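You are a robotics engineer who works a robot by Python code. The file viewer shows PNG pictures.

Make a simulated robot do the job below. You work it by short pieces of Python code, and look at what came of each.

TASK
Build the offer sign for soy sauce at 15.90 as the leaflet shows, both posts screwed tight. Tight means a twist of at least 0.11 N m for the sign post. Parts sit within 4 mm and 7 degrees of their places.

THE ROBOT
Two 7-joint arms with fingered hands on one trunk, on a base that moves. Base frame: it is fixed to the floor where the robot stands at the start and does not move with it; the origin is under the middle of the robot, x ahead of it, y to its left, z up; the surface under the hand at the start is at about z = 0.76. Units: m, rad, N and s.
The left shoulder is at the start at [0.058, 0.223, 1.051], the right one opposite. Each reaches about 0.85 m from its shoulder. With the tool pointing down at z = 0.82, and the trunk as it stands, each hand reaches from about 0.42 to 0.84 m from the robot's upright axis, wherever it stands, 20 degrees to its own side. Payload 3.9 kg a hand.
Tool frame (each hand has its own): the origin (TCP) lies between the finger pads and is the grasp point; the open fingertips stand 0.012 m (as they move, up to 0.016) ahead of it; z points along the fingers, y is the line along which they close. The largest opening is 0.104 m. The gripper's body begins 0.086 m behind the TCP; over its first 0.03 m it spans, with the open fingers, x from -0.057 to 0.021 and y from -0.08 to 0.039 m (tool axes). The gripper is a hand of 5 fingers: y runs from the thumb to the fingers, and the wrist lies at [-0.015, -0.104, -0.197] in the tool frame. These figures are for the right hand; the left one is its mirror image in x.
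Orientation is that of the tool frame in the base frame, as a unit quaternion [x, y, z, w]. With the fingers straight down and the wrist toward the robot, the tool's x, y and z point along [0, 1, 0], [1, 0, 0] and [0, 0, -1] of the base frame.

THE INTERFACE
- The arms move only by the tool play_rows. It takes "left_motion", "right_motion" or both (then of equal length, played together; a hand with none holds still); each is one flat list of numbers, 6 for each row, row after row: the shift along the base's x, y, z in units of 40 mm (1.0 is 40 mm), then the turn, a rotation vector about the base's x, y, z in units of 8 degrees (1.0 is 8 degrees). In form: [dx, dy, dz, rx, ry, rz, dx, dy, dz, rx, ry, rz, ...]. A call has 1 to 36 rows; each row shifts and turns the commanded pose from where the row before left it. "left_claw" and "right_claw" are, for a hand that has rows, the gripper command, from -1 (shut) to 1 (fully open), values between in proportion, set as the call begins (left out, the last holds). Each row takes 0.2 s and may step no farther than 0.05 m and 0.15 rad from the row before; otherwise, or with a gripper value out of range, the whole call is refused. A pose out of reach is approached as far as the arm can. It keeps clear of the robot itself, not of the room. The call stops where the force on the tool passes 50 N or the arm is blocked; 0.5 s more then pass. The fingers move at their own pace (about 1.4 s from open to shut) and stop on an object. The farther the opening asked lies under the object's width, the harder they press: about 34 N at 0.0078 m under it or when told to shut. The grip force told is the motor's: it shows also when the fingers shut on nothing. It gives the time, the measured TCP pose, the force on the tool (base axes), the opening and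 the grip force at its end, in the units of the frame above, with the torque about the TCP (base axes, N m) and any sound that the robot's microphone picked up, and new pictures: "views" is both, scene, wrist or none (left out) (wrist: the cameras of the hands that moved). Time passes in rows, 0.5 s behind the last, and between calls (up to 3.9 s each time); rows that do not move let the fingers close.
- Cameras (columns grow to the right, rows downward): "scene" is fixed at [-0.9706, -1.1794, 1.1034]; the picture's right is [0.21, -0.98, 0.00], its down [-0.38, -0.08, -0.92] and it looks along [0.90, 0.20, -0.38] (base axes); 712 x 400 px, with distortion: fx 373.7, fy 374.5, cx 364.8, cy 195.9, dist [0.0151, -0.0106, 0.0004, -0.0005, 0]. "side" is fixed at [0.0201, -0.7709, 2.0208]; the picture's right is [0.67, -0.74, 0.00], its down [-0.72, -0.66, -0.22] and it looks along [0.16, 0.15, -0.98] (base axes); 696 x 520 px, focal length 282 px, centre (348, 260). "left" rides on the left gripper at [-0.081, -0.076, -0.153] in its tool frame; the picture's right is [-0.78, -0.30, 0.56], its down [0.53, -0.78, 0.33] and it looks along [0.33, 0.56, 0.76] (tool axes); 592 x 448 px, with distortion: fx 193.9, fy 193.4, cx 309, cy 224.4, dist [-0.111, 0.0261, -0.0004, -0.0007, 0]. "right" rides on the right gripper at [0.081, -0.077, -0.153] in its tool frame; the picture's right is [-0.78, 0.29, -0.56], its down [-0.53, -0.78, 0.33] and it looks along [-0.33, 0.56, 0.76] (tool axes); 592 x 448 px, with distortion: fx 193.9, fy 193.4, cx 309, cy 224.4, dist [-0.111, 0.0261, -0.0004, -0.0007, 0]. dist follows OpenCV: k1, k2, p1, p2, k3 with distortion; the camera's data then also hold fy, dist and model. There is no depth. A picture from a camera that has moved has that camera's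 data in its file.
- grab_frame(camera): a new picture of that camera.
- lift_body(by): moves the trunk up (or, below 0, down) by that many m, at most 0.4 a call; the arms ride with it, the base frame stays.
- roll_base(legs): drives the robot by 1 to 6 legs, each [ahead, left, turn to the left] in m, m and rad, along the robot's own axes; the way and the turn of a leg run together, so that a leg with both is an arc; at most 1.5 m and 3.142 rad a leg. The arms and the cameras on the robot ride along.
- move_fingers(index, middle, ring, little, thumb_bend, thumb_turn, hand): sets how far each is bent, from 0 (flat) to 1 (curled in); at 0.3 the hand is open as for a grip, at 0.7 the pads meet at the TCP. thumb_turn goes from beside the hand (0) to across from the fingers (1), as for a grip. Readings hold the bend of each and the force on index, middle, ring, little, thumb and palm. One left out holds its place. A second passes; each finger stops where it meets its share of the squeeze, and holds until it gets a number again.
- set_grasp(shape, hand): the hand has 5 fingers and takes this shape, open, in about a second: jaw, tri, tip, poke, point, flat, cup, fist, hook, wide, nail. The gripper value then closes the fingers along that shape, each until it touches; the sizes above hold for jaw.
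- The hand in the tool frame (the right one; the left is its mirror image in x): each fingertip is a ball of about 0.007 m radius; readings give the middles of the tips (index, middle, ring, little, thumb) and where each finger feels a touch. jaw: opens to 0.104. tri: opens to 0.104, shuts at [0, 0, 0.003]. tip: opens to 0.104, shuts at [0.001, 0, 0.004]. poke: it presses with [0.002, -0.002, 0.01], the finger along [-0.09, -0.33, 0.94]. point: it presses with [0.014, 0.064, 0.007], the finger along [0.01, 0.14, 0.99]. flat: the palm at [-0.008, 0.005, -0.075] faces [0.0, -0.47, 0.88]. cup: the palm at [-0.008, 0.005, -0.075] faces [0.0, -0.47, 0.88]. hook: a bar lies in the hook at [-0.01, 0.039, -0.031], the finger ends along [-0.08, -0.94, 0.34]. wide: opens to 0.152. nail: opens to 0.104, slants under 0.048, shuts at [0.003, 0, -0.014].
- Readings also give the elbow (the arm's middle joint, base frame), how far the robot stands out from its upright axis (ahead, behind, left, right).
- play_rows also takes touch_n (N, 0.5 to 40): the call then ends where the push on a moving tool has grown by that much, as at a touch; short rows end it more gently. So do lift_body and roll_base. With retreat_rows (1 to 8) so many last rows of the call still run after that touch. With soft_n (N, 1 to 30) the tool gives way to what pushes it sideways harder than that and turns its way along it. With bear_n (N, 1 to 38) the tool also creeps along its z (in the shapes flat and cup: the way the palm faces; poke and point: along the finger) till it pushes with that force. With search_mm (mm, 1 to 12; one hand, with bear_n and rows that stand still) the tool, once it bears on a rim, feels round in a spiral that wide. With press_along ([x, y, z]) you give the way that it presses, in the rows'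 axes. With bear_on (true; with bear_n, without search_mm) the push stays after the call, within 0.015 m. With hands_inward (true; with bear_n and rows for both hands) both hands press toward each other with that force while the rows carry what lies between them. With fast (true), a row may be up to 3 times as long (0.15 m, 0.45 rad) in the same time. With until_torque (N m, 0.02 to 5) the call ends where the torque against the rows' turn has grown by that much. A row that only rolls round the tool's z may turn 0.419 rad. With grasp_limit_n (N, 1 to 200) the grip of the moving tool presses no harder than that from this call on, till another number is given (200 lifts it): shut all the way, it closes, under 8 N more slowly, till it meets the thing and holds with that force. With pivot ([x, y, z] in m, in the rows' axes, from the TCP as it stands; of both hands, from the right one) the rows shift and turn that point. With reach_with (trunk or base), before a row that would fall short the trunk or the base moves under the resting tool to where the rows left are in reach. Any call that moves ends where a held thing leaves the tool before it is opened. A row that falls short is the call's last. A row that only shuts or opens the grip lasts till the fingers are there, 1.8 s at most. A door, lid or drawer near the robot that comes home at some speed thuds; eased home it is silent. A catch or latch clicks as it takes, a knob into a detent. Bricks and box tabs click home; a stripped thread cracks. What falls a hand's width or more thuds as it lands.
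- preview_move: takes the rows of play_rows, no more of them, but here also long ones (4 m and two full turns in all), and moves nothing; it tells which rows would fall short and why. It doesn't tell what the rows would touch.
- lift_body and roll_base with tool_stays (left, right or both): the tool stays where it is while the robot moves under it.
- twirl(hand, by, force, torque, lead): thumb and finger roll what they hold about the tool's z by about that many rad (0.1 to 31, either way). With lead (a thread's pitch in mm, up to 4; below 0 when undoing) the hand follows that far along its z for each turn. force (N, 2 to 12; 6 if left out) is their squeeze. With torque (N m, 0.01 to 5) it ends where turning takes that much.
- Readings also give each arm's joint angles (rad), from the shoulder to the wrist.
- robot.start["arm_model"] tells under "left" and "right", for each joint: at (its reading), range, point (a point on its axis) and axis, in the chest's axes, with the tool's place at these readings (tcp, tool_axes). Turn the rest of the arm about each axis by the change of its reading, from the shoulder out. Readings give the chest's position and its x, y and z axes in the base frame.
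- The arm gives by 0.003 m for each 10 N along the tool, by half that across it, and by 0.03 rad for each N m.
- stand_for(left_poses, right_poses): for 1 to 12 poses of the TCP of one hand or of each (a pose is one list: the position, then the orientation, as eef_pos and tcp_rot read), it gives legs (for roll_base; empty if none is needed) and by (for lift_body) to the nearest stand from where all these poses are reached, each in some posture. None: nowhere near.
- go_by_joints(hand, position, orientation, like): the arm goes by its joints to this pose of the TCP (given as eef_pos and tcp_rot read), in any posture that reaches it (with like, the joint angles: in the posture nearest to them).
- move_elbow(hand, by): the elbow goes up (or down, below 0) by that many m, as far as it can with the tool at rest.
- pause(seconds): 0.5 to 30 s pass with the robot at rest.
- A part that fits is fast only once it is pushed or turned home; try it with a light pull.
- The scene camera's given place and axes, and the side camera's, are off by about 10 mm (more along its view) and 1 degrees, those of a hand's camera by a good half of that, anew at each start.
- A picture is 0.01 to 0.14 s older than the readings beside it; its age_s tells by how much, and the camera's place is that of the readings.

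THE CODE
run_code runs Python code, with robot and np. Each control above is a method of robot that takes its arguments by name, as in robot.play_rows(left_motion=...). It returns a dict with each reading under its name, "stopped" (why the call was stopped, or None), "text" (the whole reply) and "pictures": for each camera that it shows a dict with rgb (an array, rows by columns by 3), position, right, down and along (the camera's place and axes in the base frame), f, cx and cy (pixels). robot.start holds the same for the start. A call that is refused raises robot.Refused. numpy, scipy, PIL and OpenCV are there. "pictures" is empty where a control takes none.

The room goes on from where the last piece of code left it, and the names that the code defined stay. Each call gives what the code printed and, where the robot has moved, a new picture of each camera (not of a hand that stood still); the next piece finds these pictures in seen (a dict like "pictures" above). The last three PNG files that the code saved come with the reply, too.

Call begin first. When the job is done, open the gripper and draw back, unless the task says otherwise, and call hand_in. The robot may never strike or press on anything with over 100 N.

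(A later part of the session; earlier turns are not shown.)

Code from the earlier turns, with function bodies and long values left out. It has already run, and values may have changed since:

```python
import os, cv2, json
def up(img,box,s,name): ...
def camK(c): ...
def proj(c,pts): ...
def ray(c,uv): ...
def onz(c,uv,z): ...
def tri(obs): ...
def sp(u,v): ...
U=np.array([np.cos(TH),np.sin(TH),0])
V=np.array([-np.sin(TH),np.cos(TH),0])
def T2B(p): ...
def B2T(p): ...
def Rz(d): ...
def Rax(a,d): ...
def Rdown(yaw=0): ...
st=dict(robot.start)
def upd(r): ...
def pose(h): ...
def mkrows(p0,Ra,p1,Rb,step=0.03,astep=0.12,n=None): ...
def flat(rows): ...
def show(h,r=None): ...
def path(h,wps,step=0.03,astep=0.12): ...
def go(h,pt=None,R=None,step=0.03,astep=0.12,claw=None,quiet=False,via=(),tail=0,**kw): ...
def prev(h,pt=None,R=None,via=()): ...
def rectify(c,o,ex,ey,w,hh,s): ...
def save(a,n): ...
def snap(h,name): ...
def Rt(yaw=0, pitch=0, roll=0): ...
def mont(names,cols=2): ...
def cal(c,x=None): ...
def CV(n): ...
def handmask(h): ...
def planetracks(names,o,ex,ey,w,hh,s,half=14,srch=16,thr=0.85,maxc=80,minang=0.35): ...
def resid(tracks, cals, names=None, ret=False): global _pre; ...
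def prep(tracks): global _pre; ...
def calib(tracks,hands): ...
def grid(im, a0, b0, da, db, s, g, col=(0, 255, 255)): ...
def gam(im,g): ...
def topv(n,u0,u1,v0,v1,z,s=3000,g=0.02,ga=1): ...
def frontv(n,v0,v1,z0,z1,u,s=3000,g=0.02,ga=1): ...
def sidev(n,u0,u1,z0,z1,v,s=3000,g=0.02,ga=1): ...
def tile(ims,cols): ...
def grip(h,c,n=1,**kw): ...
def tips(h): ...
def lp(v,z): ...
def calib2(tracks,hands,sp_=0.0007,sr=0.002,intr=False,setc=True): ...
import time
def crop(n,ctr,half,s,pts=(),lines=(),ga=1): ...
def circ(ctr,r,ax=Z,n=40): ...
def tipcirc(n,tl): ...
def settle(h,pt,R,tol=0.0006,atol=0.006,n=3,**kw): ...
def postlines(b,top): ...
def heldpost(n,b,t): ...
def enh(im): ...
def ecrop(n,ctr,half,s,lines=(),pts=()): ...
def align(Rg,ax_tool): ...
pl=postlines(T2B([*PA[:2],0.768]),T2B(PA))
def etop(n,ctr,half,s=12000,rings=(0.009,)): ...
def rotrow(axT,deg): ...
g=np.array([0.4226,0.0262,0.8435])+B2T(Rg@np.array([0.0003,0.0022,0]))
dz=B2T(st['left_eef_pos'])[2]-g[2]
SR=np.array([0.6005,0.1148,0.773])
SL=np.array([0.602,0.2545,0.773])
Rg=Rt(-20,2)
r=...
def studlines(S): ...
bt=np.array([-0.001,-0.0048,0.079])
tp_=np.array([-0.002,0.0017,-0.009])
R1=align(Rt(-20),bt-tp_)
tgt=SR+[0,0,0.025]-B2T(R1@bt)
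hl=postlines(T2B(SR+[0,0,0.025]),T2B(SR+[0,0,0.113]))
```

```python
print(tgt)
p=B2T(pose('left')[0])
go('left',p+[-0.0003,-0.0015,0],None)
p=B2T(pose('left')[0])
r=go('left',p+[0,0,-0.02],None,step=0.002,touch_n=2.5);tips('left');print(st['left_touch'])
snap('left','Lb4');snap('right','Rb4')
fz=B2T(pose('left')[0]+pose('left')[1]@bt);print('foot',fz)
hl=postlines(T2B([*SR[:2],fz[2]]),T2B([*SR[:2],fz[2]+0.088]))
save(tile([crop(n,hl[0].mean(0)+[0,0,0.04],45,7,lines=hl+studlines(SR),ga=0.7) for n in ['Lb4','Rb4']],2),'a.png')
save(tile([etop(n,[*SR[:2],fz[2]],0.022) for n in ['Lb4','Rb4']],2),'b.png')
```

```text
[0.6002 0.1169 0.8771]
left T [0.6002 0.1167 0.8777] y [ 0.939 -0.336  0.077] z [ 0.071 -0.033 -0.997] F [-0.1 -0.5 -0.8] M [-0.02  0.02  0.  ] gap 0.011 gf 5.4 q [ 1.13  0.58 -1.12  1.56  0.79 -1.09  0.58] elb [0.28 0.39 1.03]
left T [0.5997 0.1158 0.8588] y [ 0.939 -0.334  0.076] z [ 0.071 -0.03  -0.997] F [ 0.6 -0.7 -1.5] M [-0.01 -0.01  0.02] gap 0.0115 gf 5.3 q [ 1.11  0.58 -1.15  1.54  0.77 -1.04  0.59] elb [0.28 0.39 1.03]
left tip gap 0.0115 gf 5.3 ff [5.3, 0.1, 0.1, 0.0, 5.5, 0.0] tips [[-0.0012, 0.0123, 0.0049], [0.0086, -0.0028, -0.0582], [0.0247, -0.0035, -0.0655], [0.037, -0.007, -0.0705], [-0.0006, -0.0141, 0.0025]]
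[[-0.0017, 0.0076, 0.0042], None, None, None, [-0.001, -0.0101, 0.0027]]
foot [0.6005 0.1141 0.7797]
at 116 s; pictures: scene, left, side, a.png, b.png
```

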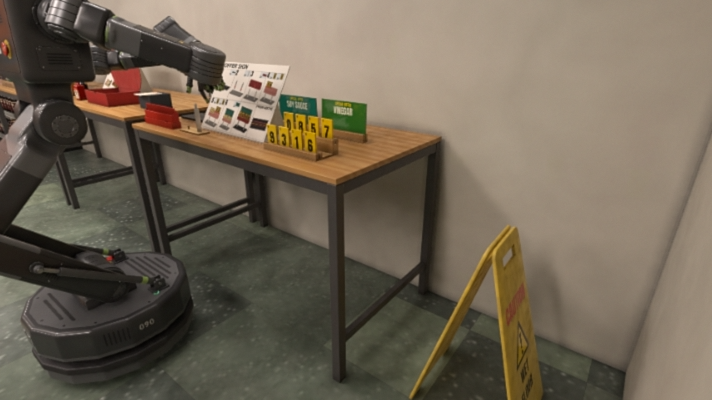

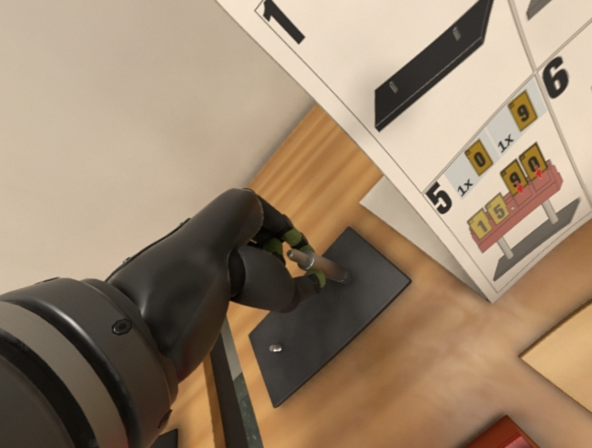

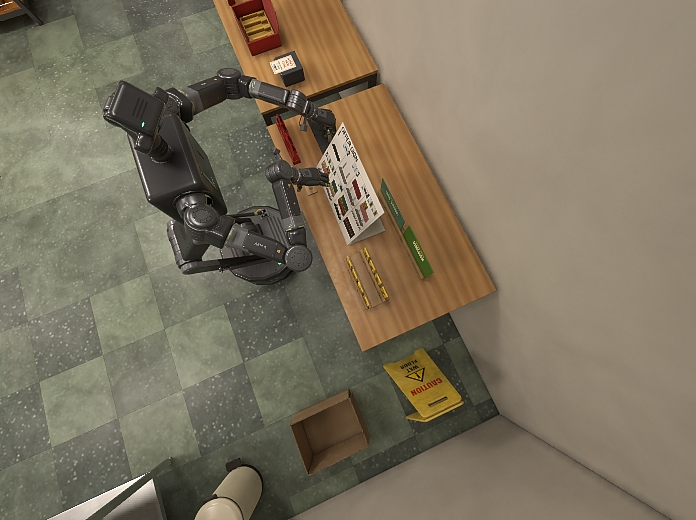

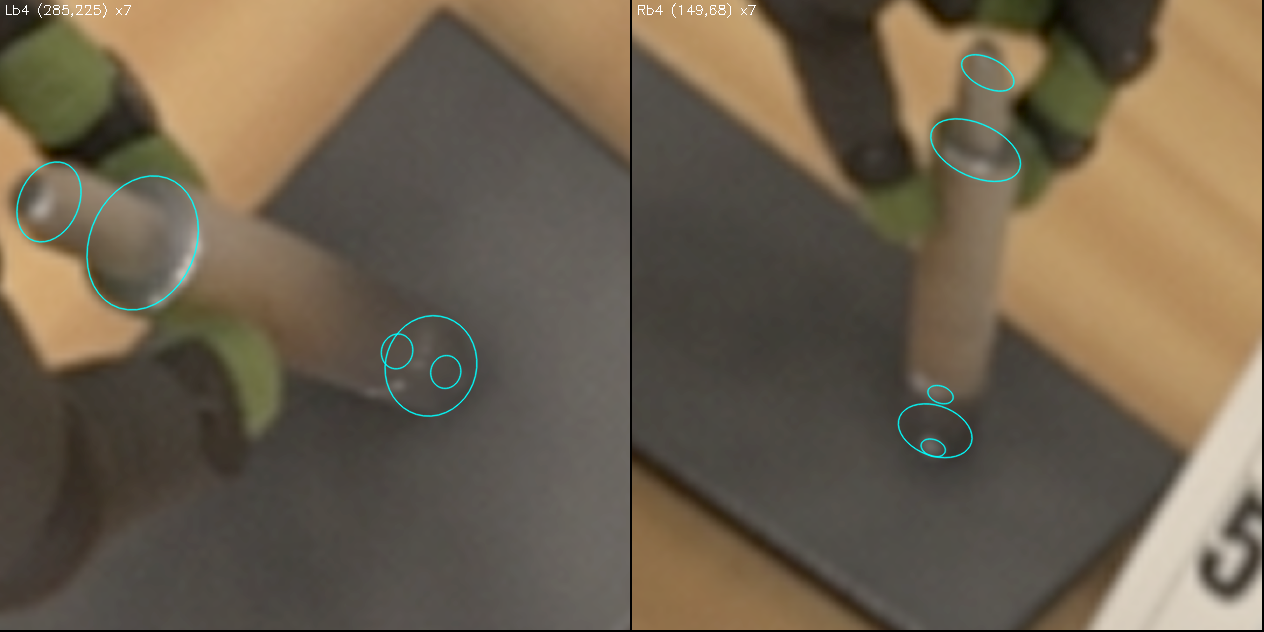

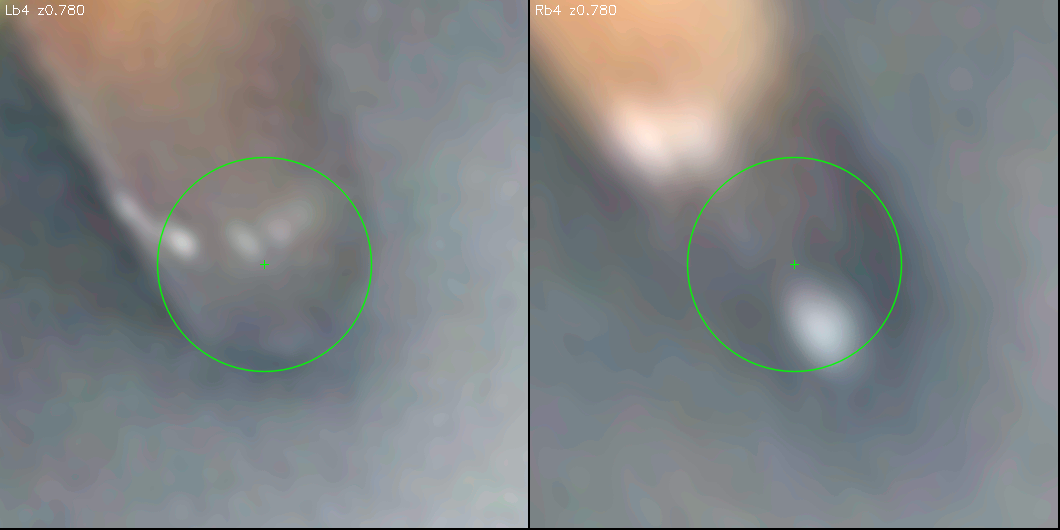

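```python
p=B2T(pose('left')[0])
r=go('left',p+[0,0,-0.012],None,step=0.0015,touch_n=3);tips('left');print(st['left_touch'])
snap('left','Lb5');snap('right','Rb5')
fz=B2T(pose('left')[0]+pose('left')[1]@bt);print('foot',fz)
def extra(r): print([l for l in r['text'].split('\n') if not l.startswith(('right_','left_','chest','trunk','robot x','stands'))])
extra(r)
hl=postlines(T2B([*SR[:2],fz[2]]),T2B([*SR[:2],fz[2]+0.088]))
save(tile([crop(n,hl[0].mean(0)+[0,0,0.04],45,7,lines=hl,ga=0.6) for n in ['Lb5','Rb5']],2),'a.png')
```

```text
left T [0.6012 0.1159 0.8555] y [ 0.939 -0.334  0.076] z [ 0.071 -0.03  -0.997] F [ 2.2 -0.  -1.6] M [ 0.02 -0.    0.  ] gap 0.0127 gf 6.3 q [ 1.11  0.58 -1.15  1.54  0.76 -1.04  0.59] elb [0.28 0.39 1.03]
  STOPPED: stopped in row 3 (left hand): the force on the tool changed by as much as was asked; the commanded pose now lies on the row's line, as far along as the tool got
left tip gap 0.0127 gf 6.3 ff [7.3, 0.0, 0.1, 0.0, 4.9, 0.1] tips [[-0.0004, 0.0135, 0.0045], [0.0086, -0.0028, -0.0582], [0.0245, -0.0054, -0.0645], [0.037, -0.007, -0.0705], [-0.0002, -0.0137, 0.0029]]
[[-0.0017, 0.009, 0.0043], None, None, None, [-0.0011, -0.0077, 0.0028]]
foot [0.6019 0.1143 0.7764]
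['time_s: 117.6', "left joints allow a turn about the tool's z of: [1.571, -2.269]", "stopped in row 3 (left hand): the force on the tool changed by as much as was asked; the commanded pose now lies on the row's line, as far along as the tool got"]
at 118 s; pictures: scene, side, a.png
```

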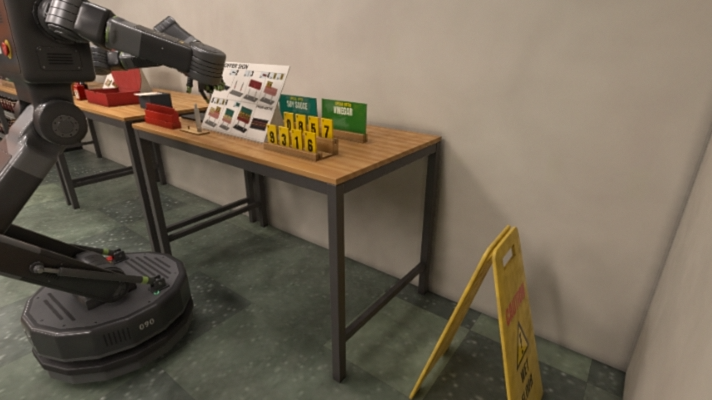

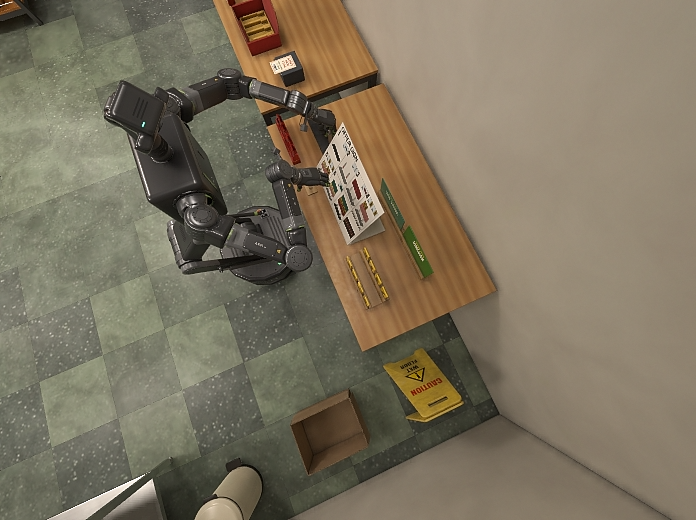

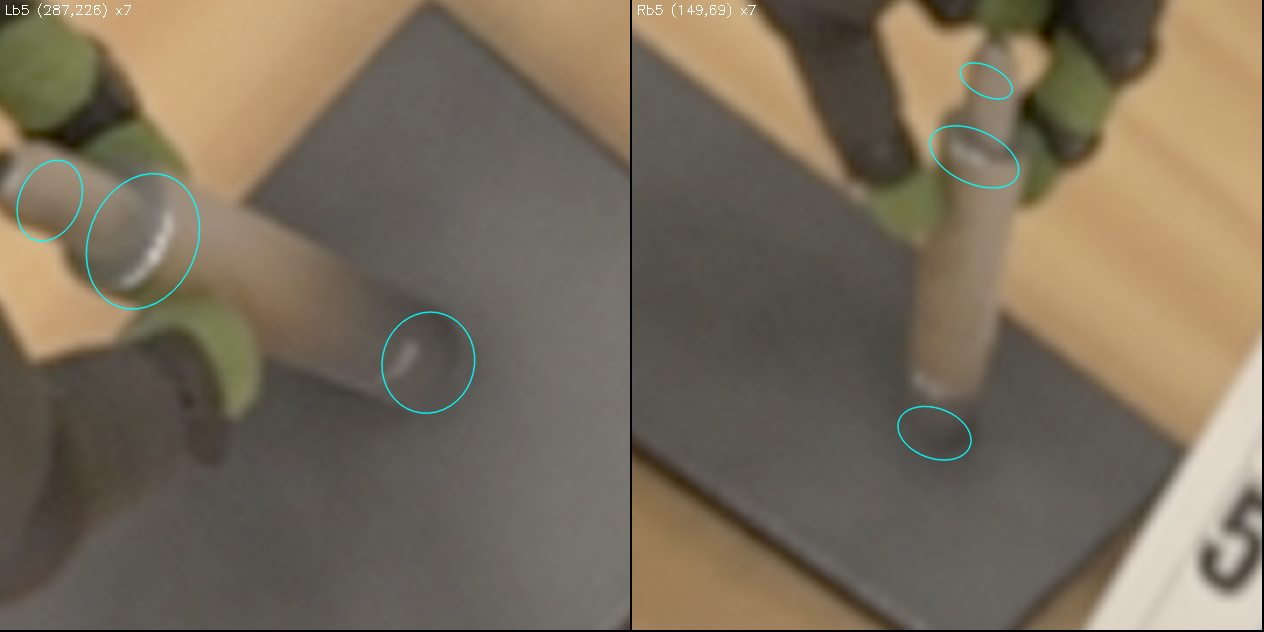

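```python
grip('left',-0.3,5);tips('left')
go('left',[0.6015,0.1148,0.856],Rt(-20),step=0.003,astep=0.03,touch_n=3)
snap('left','Lb6');snap('right','Rb6')
hl=postlines(T2B([*SR[:2],0.780]),T2B([*SR[:2],0.868]))
save(tile([crop(n,hl[0].mean(0)+[0,0,0.05],45,7,lines=hl,ga=0.6) for n in ['Lb6','Rb6']],2),'a.png')
```

```text
left tip gap 0.0365 gf 0.0 ff [0.1, 0.5, 0.1, 0.1, 0.0, 0.0] tips [[-0.0002, 0.0264, 0.0046], [0.0084, -0.0038, -0.0467], [0.0245, -0.007, -0.0565], [0.036, -0.0077, -0.0621], [0.0, -0.0255, 0.0031]]
left T [0.6006 0.116  0.8557] y [ 0.94  -0.342 -0.   ] z [-0.003 -0.006 -1.   ] F [0.  2.1 0.3] M [-0.03  0.03  0.  ] gap 0.036 gf 0.2 q [ 1.15  0.54 -1.16  1.47  0.84 -1.1   0.54] elb [0.29 0.38 1.03]
at 121 s; pictures: scene, left, side, a.png
```

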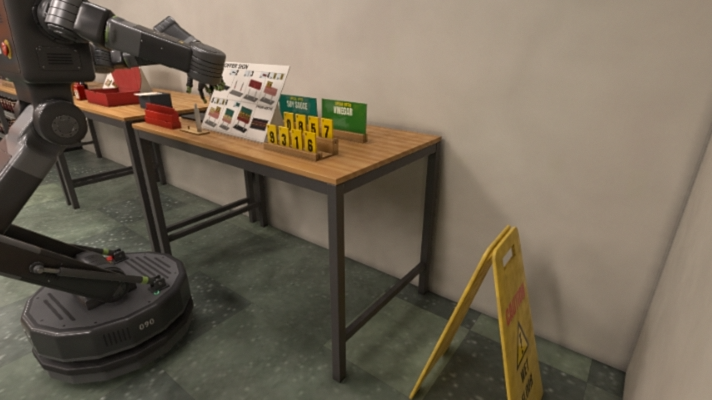

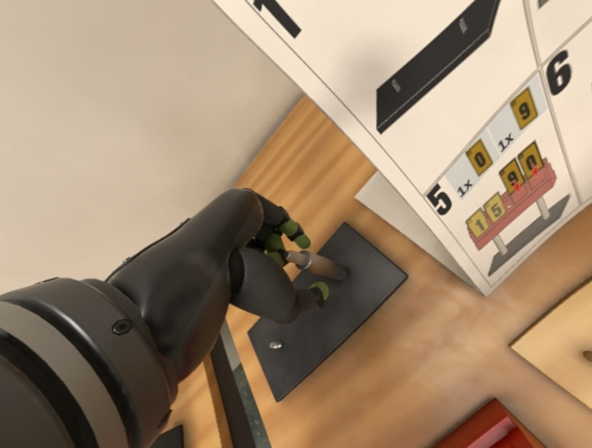

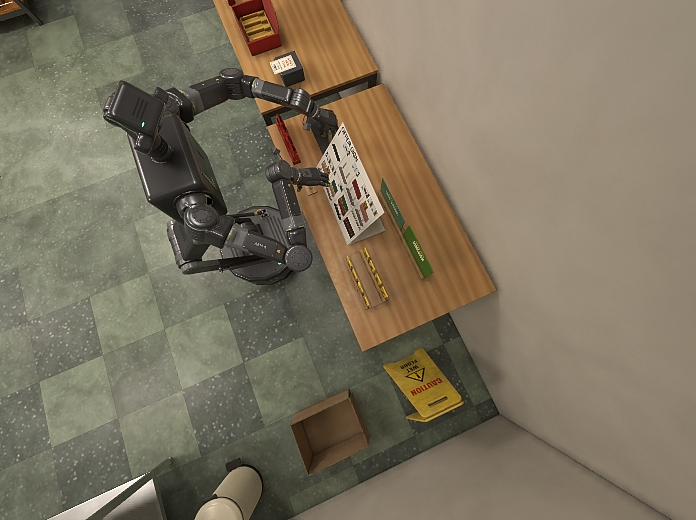

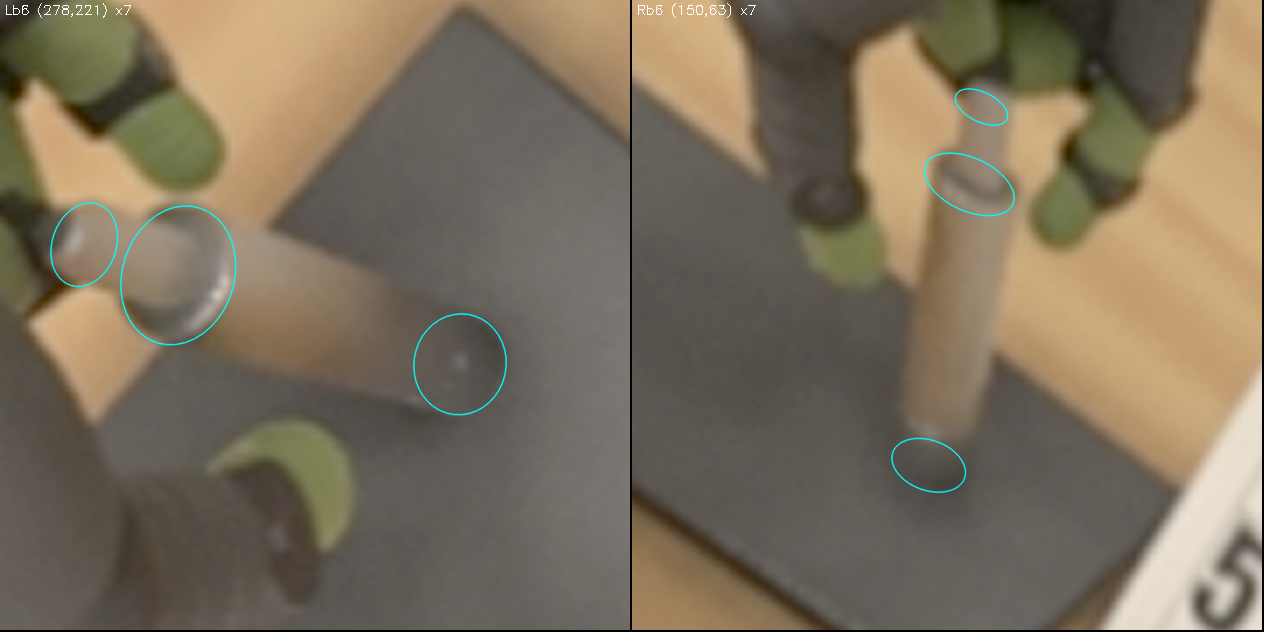

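```python
g=np.array([0.6018,0.1150,0.8595])
go('left',g,Rt(-20),step=0.003);settle('left',g,Rt(-20))
snap('left','Lb7');snap('right','Rb7')
r=upd(robot.twirl(hand='left',by=6.28,force=6,torque=0.06,lead=1.5));show('left',r);tips('left');extra(r)
snap('left','Lb8');snap('right','Rb8')
save(tile([crop(n,hl[0].mean(0)+[0,0,0.05],45,7,lines=hl,ga=0.6) for n in ['Lb7','Rb7','Lb8','Rb8']],2),'a.png')
```

```text
left T [0.6011 0.1146 0.8612] y [ 0.94  -0.342 -0.005] z [-0.002  0.01  -1.   ] F [0.1 0.3 0.6] M [-0.   -0.02  0.02] gap 0.036 gf 0.1 q [ 1.16  0.53 -1.16  1.47  0.84 -1.12  0.54] elb [0.29 0.37 1.04]
left T [0.6021 0.1147 0.859 ] y [ 0.942 -0.336  0.002] z [ 0.001 -0.001 -1.   ] F [-0.   1.1  1.1] M [0.03 0.   0.01] gap 0.0363 gf 0.0 q [ 1.15  0.54 -1.16  1.47  0.83 -1.11  0.54] elb [0.29 0.37 1.03]
left T [0.6014 0.1147 0.857 ] y [ 0.942 -0.336  0.   ] z [ 0.  0. -1.] F [-0.2 -0.3  0.6] M [ 0.   -0.01  0.02] gap 0.0207 gf 0.1 q [ 1.15  0.54 -1.16  1.47  0.83 -1.11  0.55] elb [0.29 0.37 1.03]
left tip gap 0.0207 gf 0.1 ff [0.0, 0.1, 0.0, 0.1, 0.0, 0.0] tips [[-0.0007, 0.0167, 0.0042], [0.0085, -0.0028, -0.045], [0.0251, -0.0063, -0.0544], [0.0361, -0.0067, -0.0606], [-0.0006, -0.0206, 0.0032]]
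['time_s: 148.3', 'fingers rolled: 6.283', 'strokes: 11']
at 148 s; pictures: scene, left, side, a.png
```

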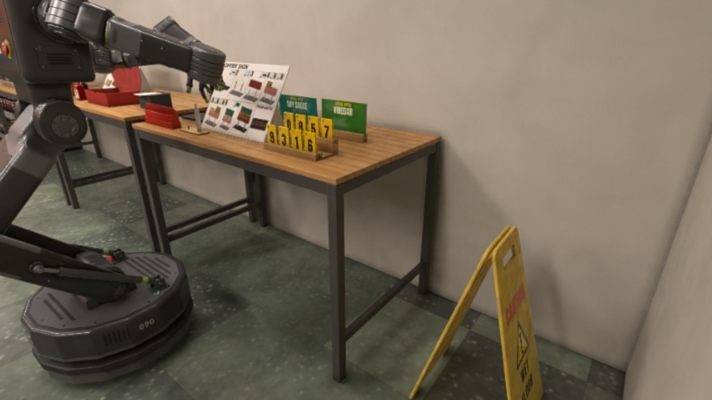

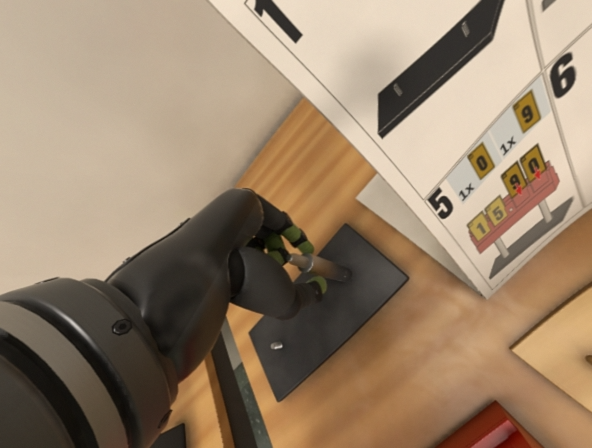

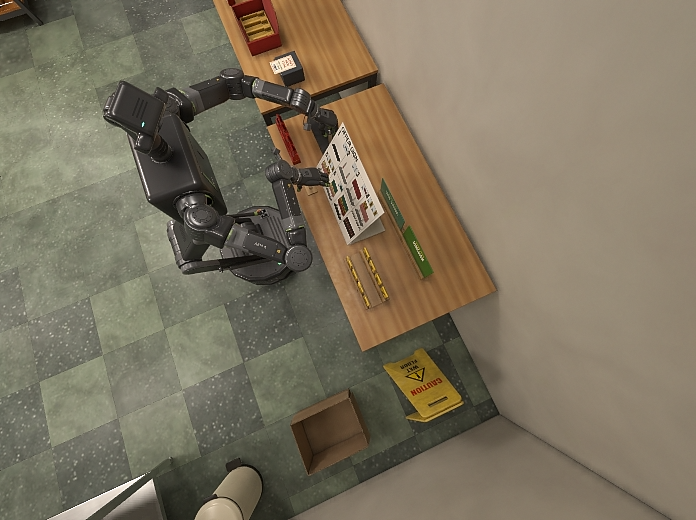

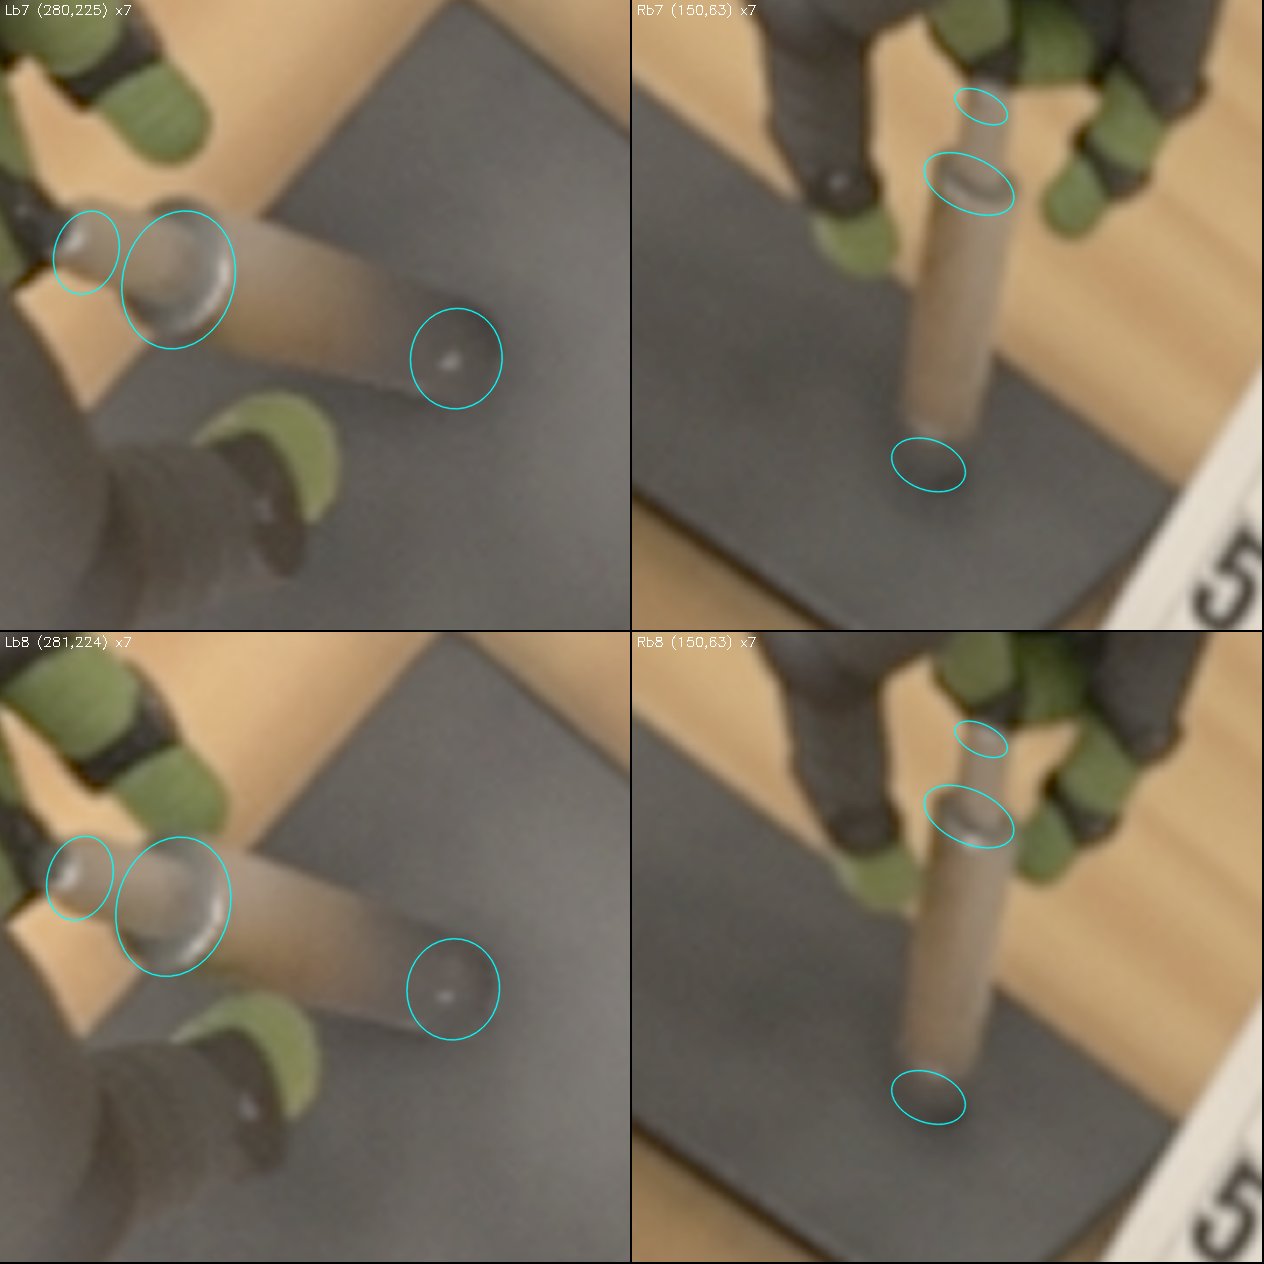

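```python
t0=time.time()
r=upd(robot.twirl(hand='left',by=15,force=6,torque=0.06,lead=1.5));show('left',r);tips('left');extra(r)
print(time.time()-t0)
snap('left','Lb9');snap('right','Rb9')
save(tile([crop(n,hl[0].mean(0)+[0,0,0.05],45,7,lines=hl,ga=0.6) for n in ['Lb9','Rb9']],2),'a.png')
```

```text
left T [0.603  0.1156 0.8566] y [ 0.598 -0.802 -0.003] z [ 0.003  0.006 -1.   ] F [-0.7  0.1  0.2] M [ 0.01  0.03 -0.02] gap 0.022 gf 0.0 q [ 1.18  0.52 -1.11  1.25  1.34 -1.04 -0.35] elb [0.29 0.37 1.04]
  STOPPED: the twist at the wrist rose to the torque asked for
left tip gap 0.022 gf 0.0 ff [0.0, 0.0, 0.0, 0.0, 0.0, 0.1] tips [[-0.0001, 0.0181, 0.0042], [0.0094, -0.0042, -0.0468], [0.0248, -0.0072, -0.0548], [0.0358, -0.0088, -0.0617], [-0.001, -0.0194, 0.0034]]
['time_s: 207.3', 'fingers rolled: 13.544', 'strokes: 22', 'stopped: the twist at the wrist rose to the torque asked for']
74.20967626571655
at 207 s; pictures: scene, left, side, a.png
```

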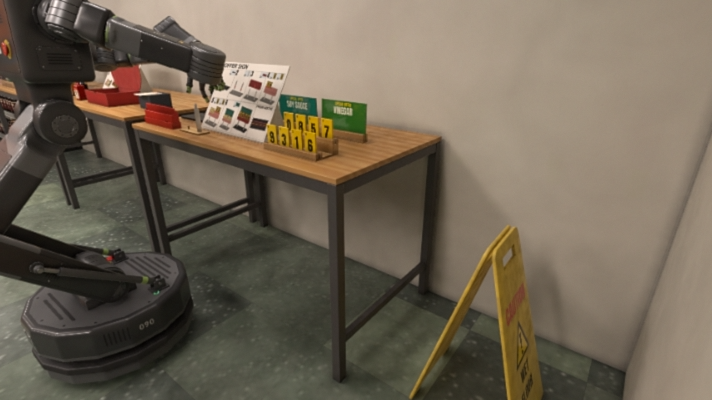

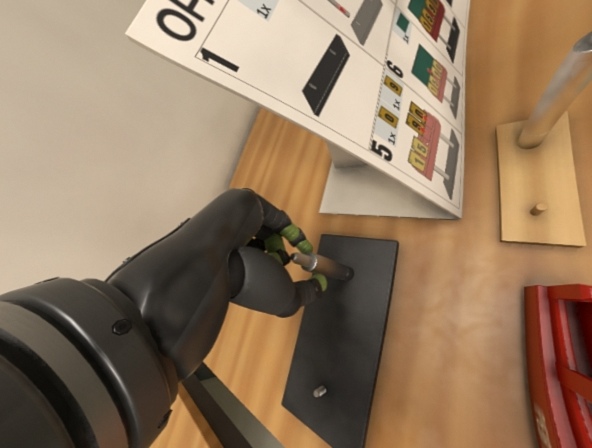

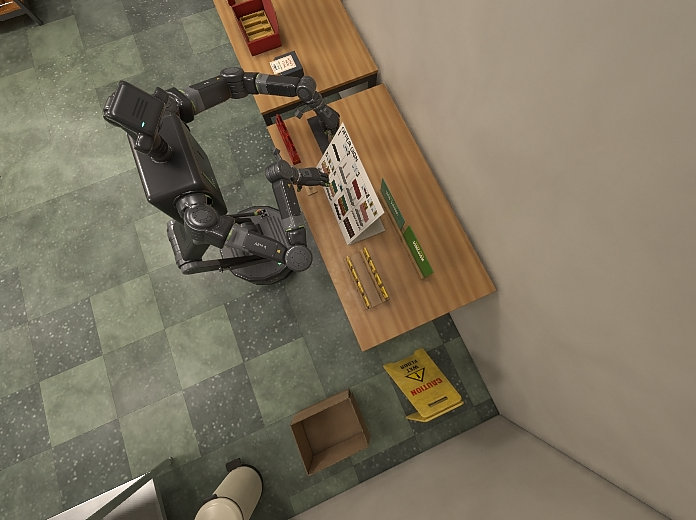

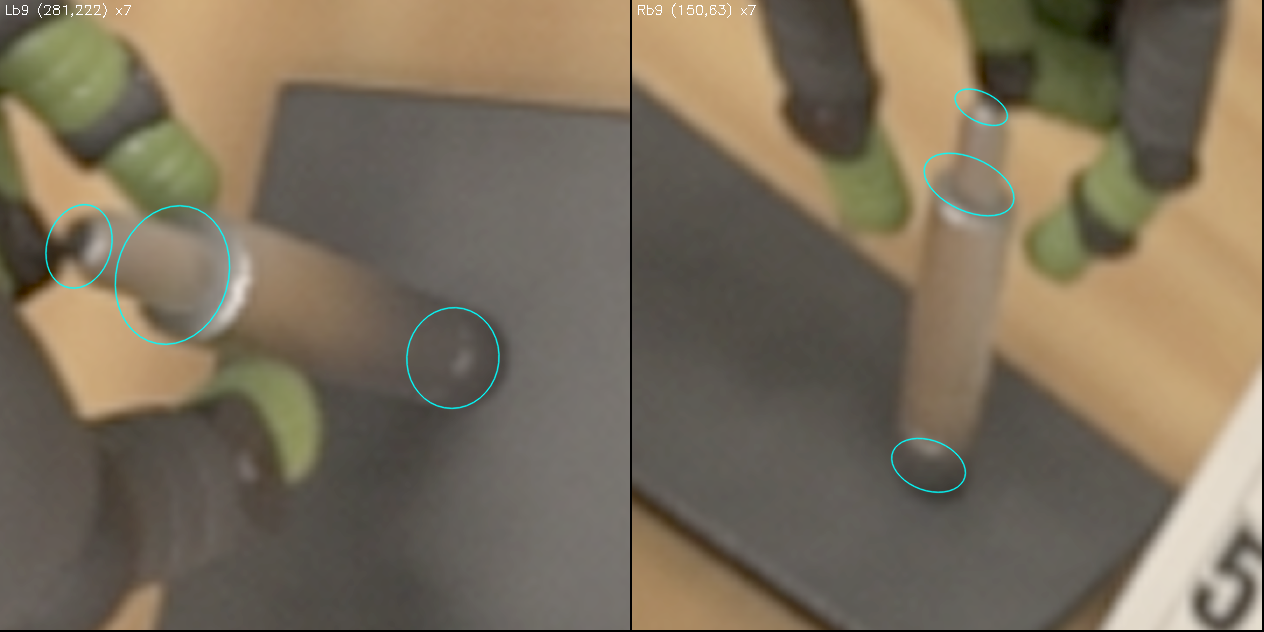

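```python
def meanM(h,n=8):
    Ms=[];Fs=[]
    for i in range(n):
        upd(robot.pause(seconds=0.5));Ms.append(st[h+'_moment']);Fs.append(st[h+'_mean force'])
    return B2T(np.mean(Fs,0)),B2T(np.mean(Ms,0)),np.std(Ms,0)
grip('left',-0.4,4)
g=np.array([0.6018,0.1150,0.853])
go('left',g,Rt(-15),step=0.003,astep=0.08);settle('left',g,Rt(-15))
print('free',meanM('left',8))
r=grip('left',-1,10,grasp_limit_n=25);tips('left');print(st['left_touch'])
print('gripped',meanM('left',6))
for i in range(3):
    r=upd(robot.play_rows(left_motion=[0,0,0,0,0,-2/8]*2,until_torque=0.16))
    F,M,sd=meanM('left',4);print(i,r['stopped'],F.round(2),M.round(3),st['left_finger_force'],st['left_touch'][0],st['left_touch'][4])
    if r['stopped'] or abs(M[2])>0.14: break
snap('left','Lb10');snap('right','Rb10')
save(tile([topv(n,0.53,0.67,0.05,0.32,0.773,2500,ga=0.7) for n in ['Rb2','Rb10']],2),'a.png')
```

```text
left T [0.602  0.1139 0.8545] y [ 0.968 -0.252  0.   ] z [ 0.  0. -1.] F [ 0.5 -0.1  0.2] M [ 0.01 -0.01  0.01] gap 0.03 gf 0.0 q [ 1.13  0.52 -1.13  1.47  0.75 -1.15  0.64] elb [0.29 0.37 1.02]
left T [0.6012 0.1146 0.8515] y [ 0.965 -0.261  0.004] z [ 0.003 -0.003 -1.   ] F [0.5 1.2 0.5] M [0.03 0.   0.  ] gap 0.0303 gf 0.1 q [ 1.12  0.52 -1.13  1.48  0.75 -1.14  0.64] elb [0.29 0.37 1.02]
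free (array([1.4026, 1.3526, 0.6537]), array([-0.0451,  0.0332, -0.0013]), array([0.0192, 0.0252, 0.0209]))
left tip gap 0.011 gf 25.1 ff [24.1, 0.0, 0.0, 0.0, 21.8, 0.1] tips [[-0.0009, 0.0106, 0.0037], [0.0088, -0.0033, -0.059], [0.0248, -0.0048, -0.0648], [0.0372, -0.0057, -0.0696], [0.0008, -0.015, 0.0022]]
[[-0.0023, 0.0084, 0.004], None, None, None, [-0.0008, -0.0097, 0.0021]]
gripped (array([ 1.6192,  2.1055, -0.0383]), array([ 0.0015, -0.0359, -0.0017]), array([0.0236, 0.0221, 0.0134]))
0 None [ 2.71  2.6  -0.1 ] [-0.004 -0.059 -0.002] 25.1 [-0.0009, 0.0077, 0.0035] [-0.0022, -0.0101, 0.0031]
1 None [2.45 2.82 0.7 ] [ 0.025 -0.025  0.078] 25.1 [-0.0022, 0.0079, 0.0037] [-0.0016, -0.0104, 0.0029]
2 None [2.33 2.07 0.58] [-0.003 -0.023  0.103] 25.0 [-0.0007, 0.0073, 0.004] [-0.0017, -0.0095, 0.0029]
at 231 s; pictures: scene, left, side, a.png
```

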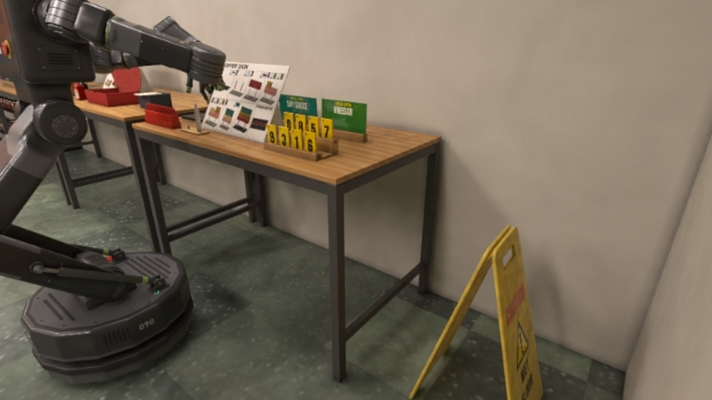

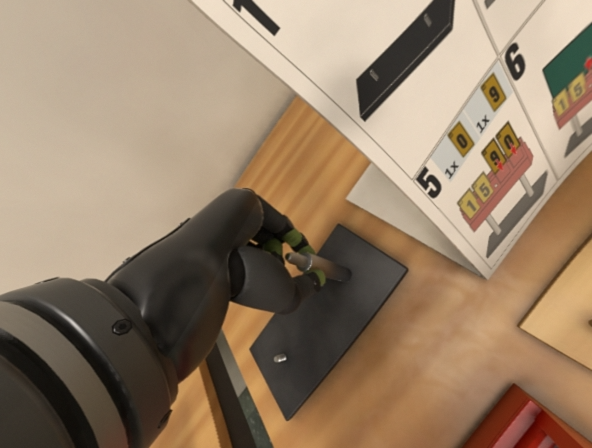

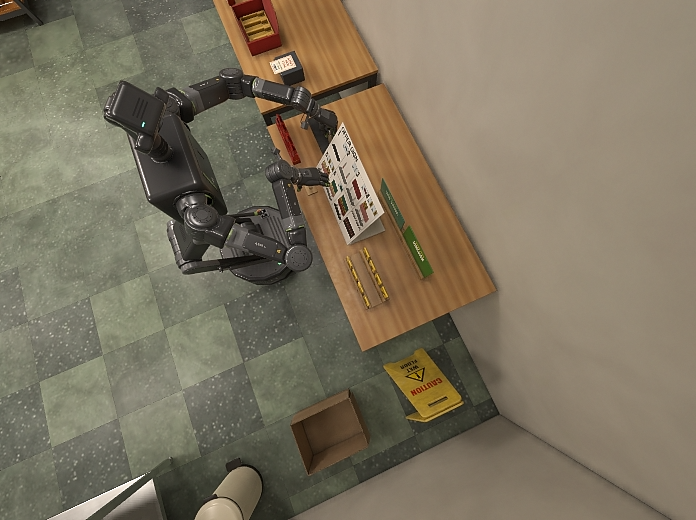

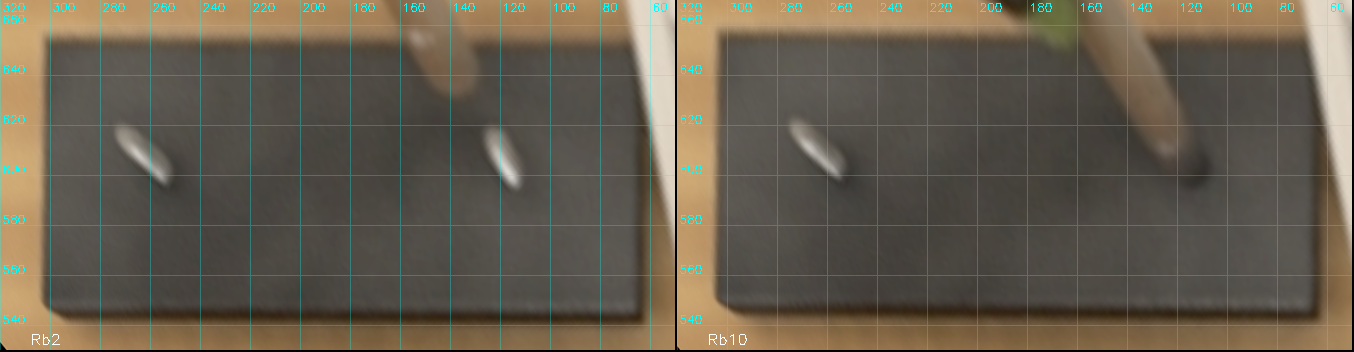

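```python
def studpos(n,guess):
    im=cv2.cvtColor(rectify(CV(n),T2B([guess[0]+0.04,guess[1]+0.04,0.782]),-V,-U,0.08,0.08,2000),cv2.COLOR_RGB2GRAY).astype(float)
    w=np.clip(im-np.median(im)-30,0,None);w[:30]=0;w[-30:]=0;w[:,:20]=0;w[:,-20:]=0;ys,xs=np.mgrid[:w.shape[0],:w.shape[1]]
    return np.array([guess[0]+0.04-(w*ys).sum()/w.sum()/2000,guess[1]+0.04-(w*xs).sum()/w.sum()/2000])
print(studpos('Rb2',SL),studpos('Rb9',SL),studpos('Rb10',SL))
s0=studpos('Rb10',SL)
for i in range(4):
    r=upd(robot.play_rows(left_motion=[0,0,0,0,0,-2/8]*2,until_torque=0.12))
    F,M,sd=meanM('left',6);snap('right','Rb11');s1=studpos('Rb11',SL)
    print(i,r['stopped'],F.round(2),M.round(3),st['left_finger_force'],st['left_touch'][0],st['left_touch'][4],s1);extra(r)
    if r['stopped'] or abs(M[2])>0.165 or np.linalg.norm(s1-s0)>0.004: break
show('left')
```

```text
[0.601  0.2558] [0.6048 0.2592] [0.6028 0.257 ]
0 None [1.34 2.33 0.88] [-0.001 -0.042  0.138] 25.4 [0.0002, 0.0078, 0.0028] [-0.0013, -0.0101, 0.0028] [0.6023 0.2566]
['time_s: 231.8', "left joints allow a turn about the tool's z of: [1.222, -2.269]"]
1 None [2.46 0.32 0.77] [-0.001 -0.034  0.175] 25.3 [0.0002, 0.0086, 0.0044] [-0.0006, -0.0107, 0.0026] [0.6024 0.2567]
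['time_s: 235.5', "left joints allow a turn about the tool's z of: [1.222, -2.443]"]
left T [0.6025 0.1148 0.8524] y [ 0.821 -0.571  0.009] z [ 0.008 -0.004 -1.   ] F [2.5 1.2 1.8] M [-0.01 -0.05  0.15] gap 0.0098 gf 25.3 q [ 1.15  0.55 -1.15  1.4   1.04 -1.    0.17] elb [0.29 0.38 1.03]
at 239 s; pictures: scene, left, side
```

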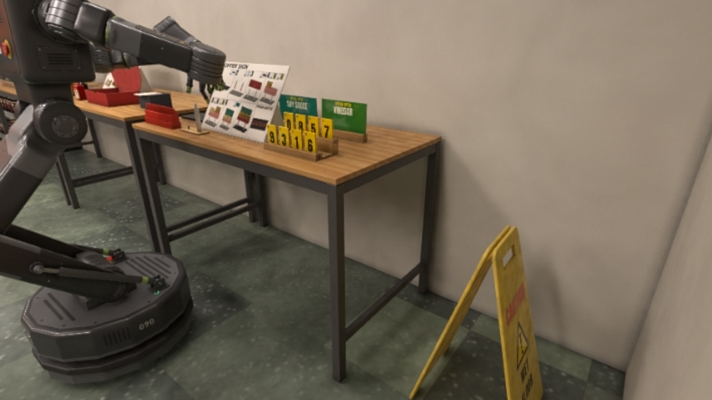

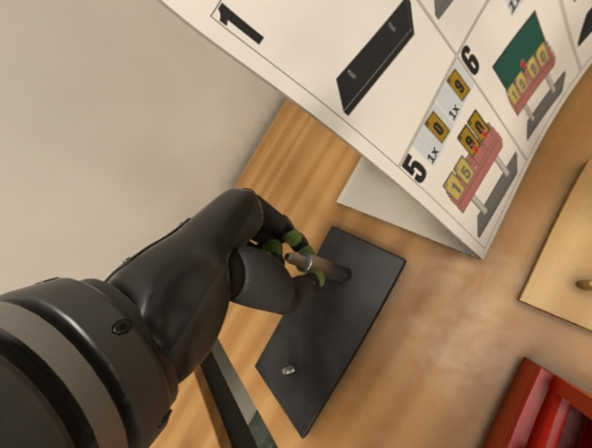

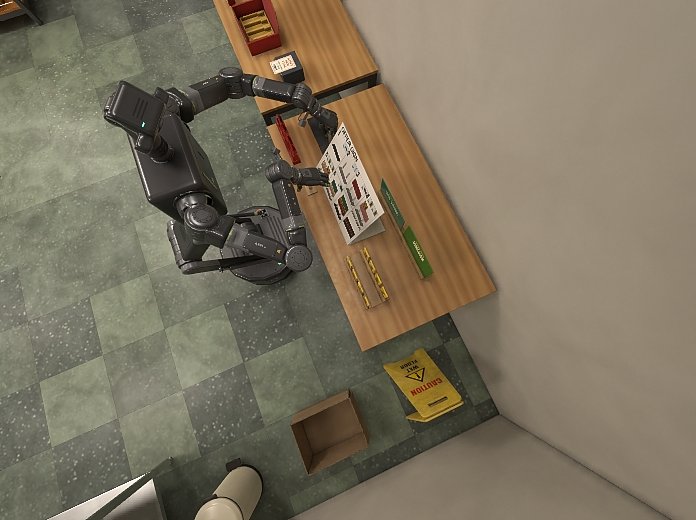

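```python
grip('left',-0.5,4);tips('left')
p=B2T(pose('left')[0])
go('left',p+[0,0,0.012],None,step=0.006)
go('left',p+[0,0,0.07],None,claw=-0.15)
snap('left','Lb12');snap('right','Rb12')
hl=postlines(T2B([*SR[:2],0.773]),T2B([*SR[:2],0.861]))
save(tile([crop(n,hl[0].mean(0)+[0,0,0.05],45,7,lines=hl,ga=0.6) for n in ['Lb12','Rb12']],2),'a.png')
save(tile([topv(n,0.53,0.67,0.05,0.32,0.773,2500,ga=0.7) for n in ['Lb12','Rb12']],2),'b.png')
```

```text
left tip gap 0.0266 gf 0.1 ff [0.1, 0.4, 0.0, 0.2, 0.1, 0.1] tips [[-0.0003, 0.0201, 0.0038], [0.0086, -0.0026, -0.0416], [0.0245, -0.0072, -0.056], [0.0354, -0.0078, -0.0621], [-0.0003, -0.0206, 0.0028]]
left T [0.602  0.1146 0.8643] y [ 0.82  -0.573  0.007] z [ 0.008 -0.001 -1.   ] F [ 0.3 -0.3 -0.1] M [ 0.02 -0.    0.05] gap 0.026 gf 0.1 q [ 1.17  0.56 -1.14  1.41  1.06 -1.03  0.17] elb [0.29 0.38 1.04]
left T [0.603  0.1134 0.9204] y [ 0.82  -0.573  0.007] z [ 0.008 -0.001 -1.   ] F [-0.3 -0.1  0.5] M [0.04 0.04 0.03] gap 0.0424 gf 0.1 q [ 1.25  0.56 -1.1   1.44  1.11 -1.14  0.18] elb [0.3  0.38 1.06]
at 243 s; pictures: scene, left, side, a.png, b.png
```

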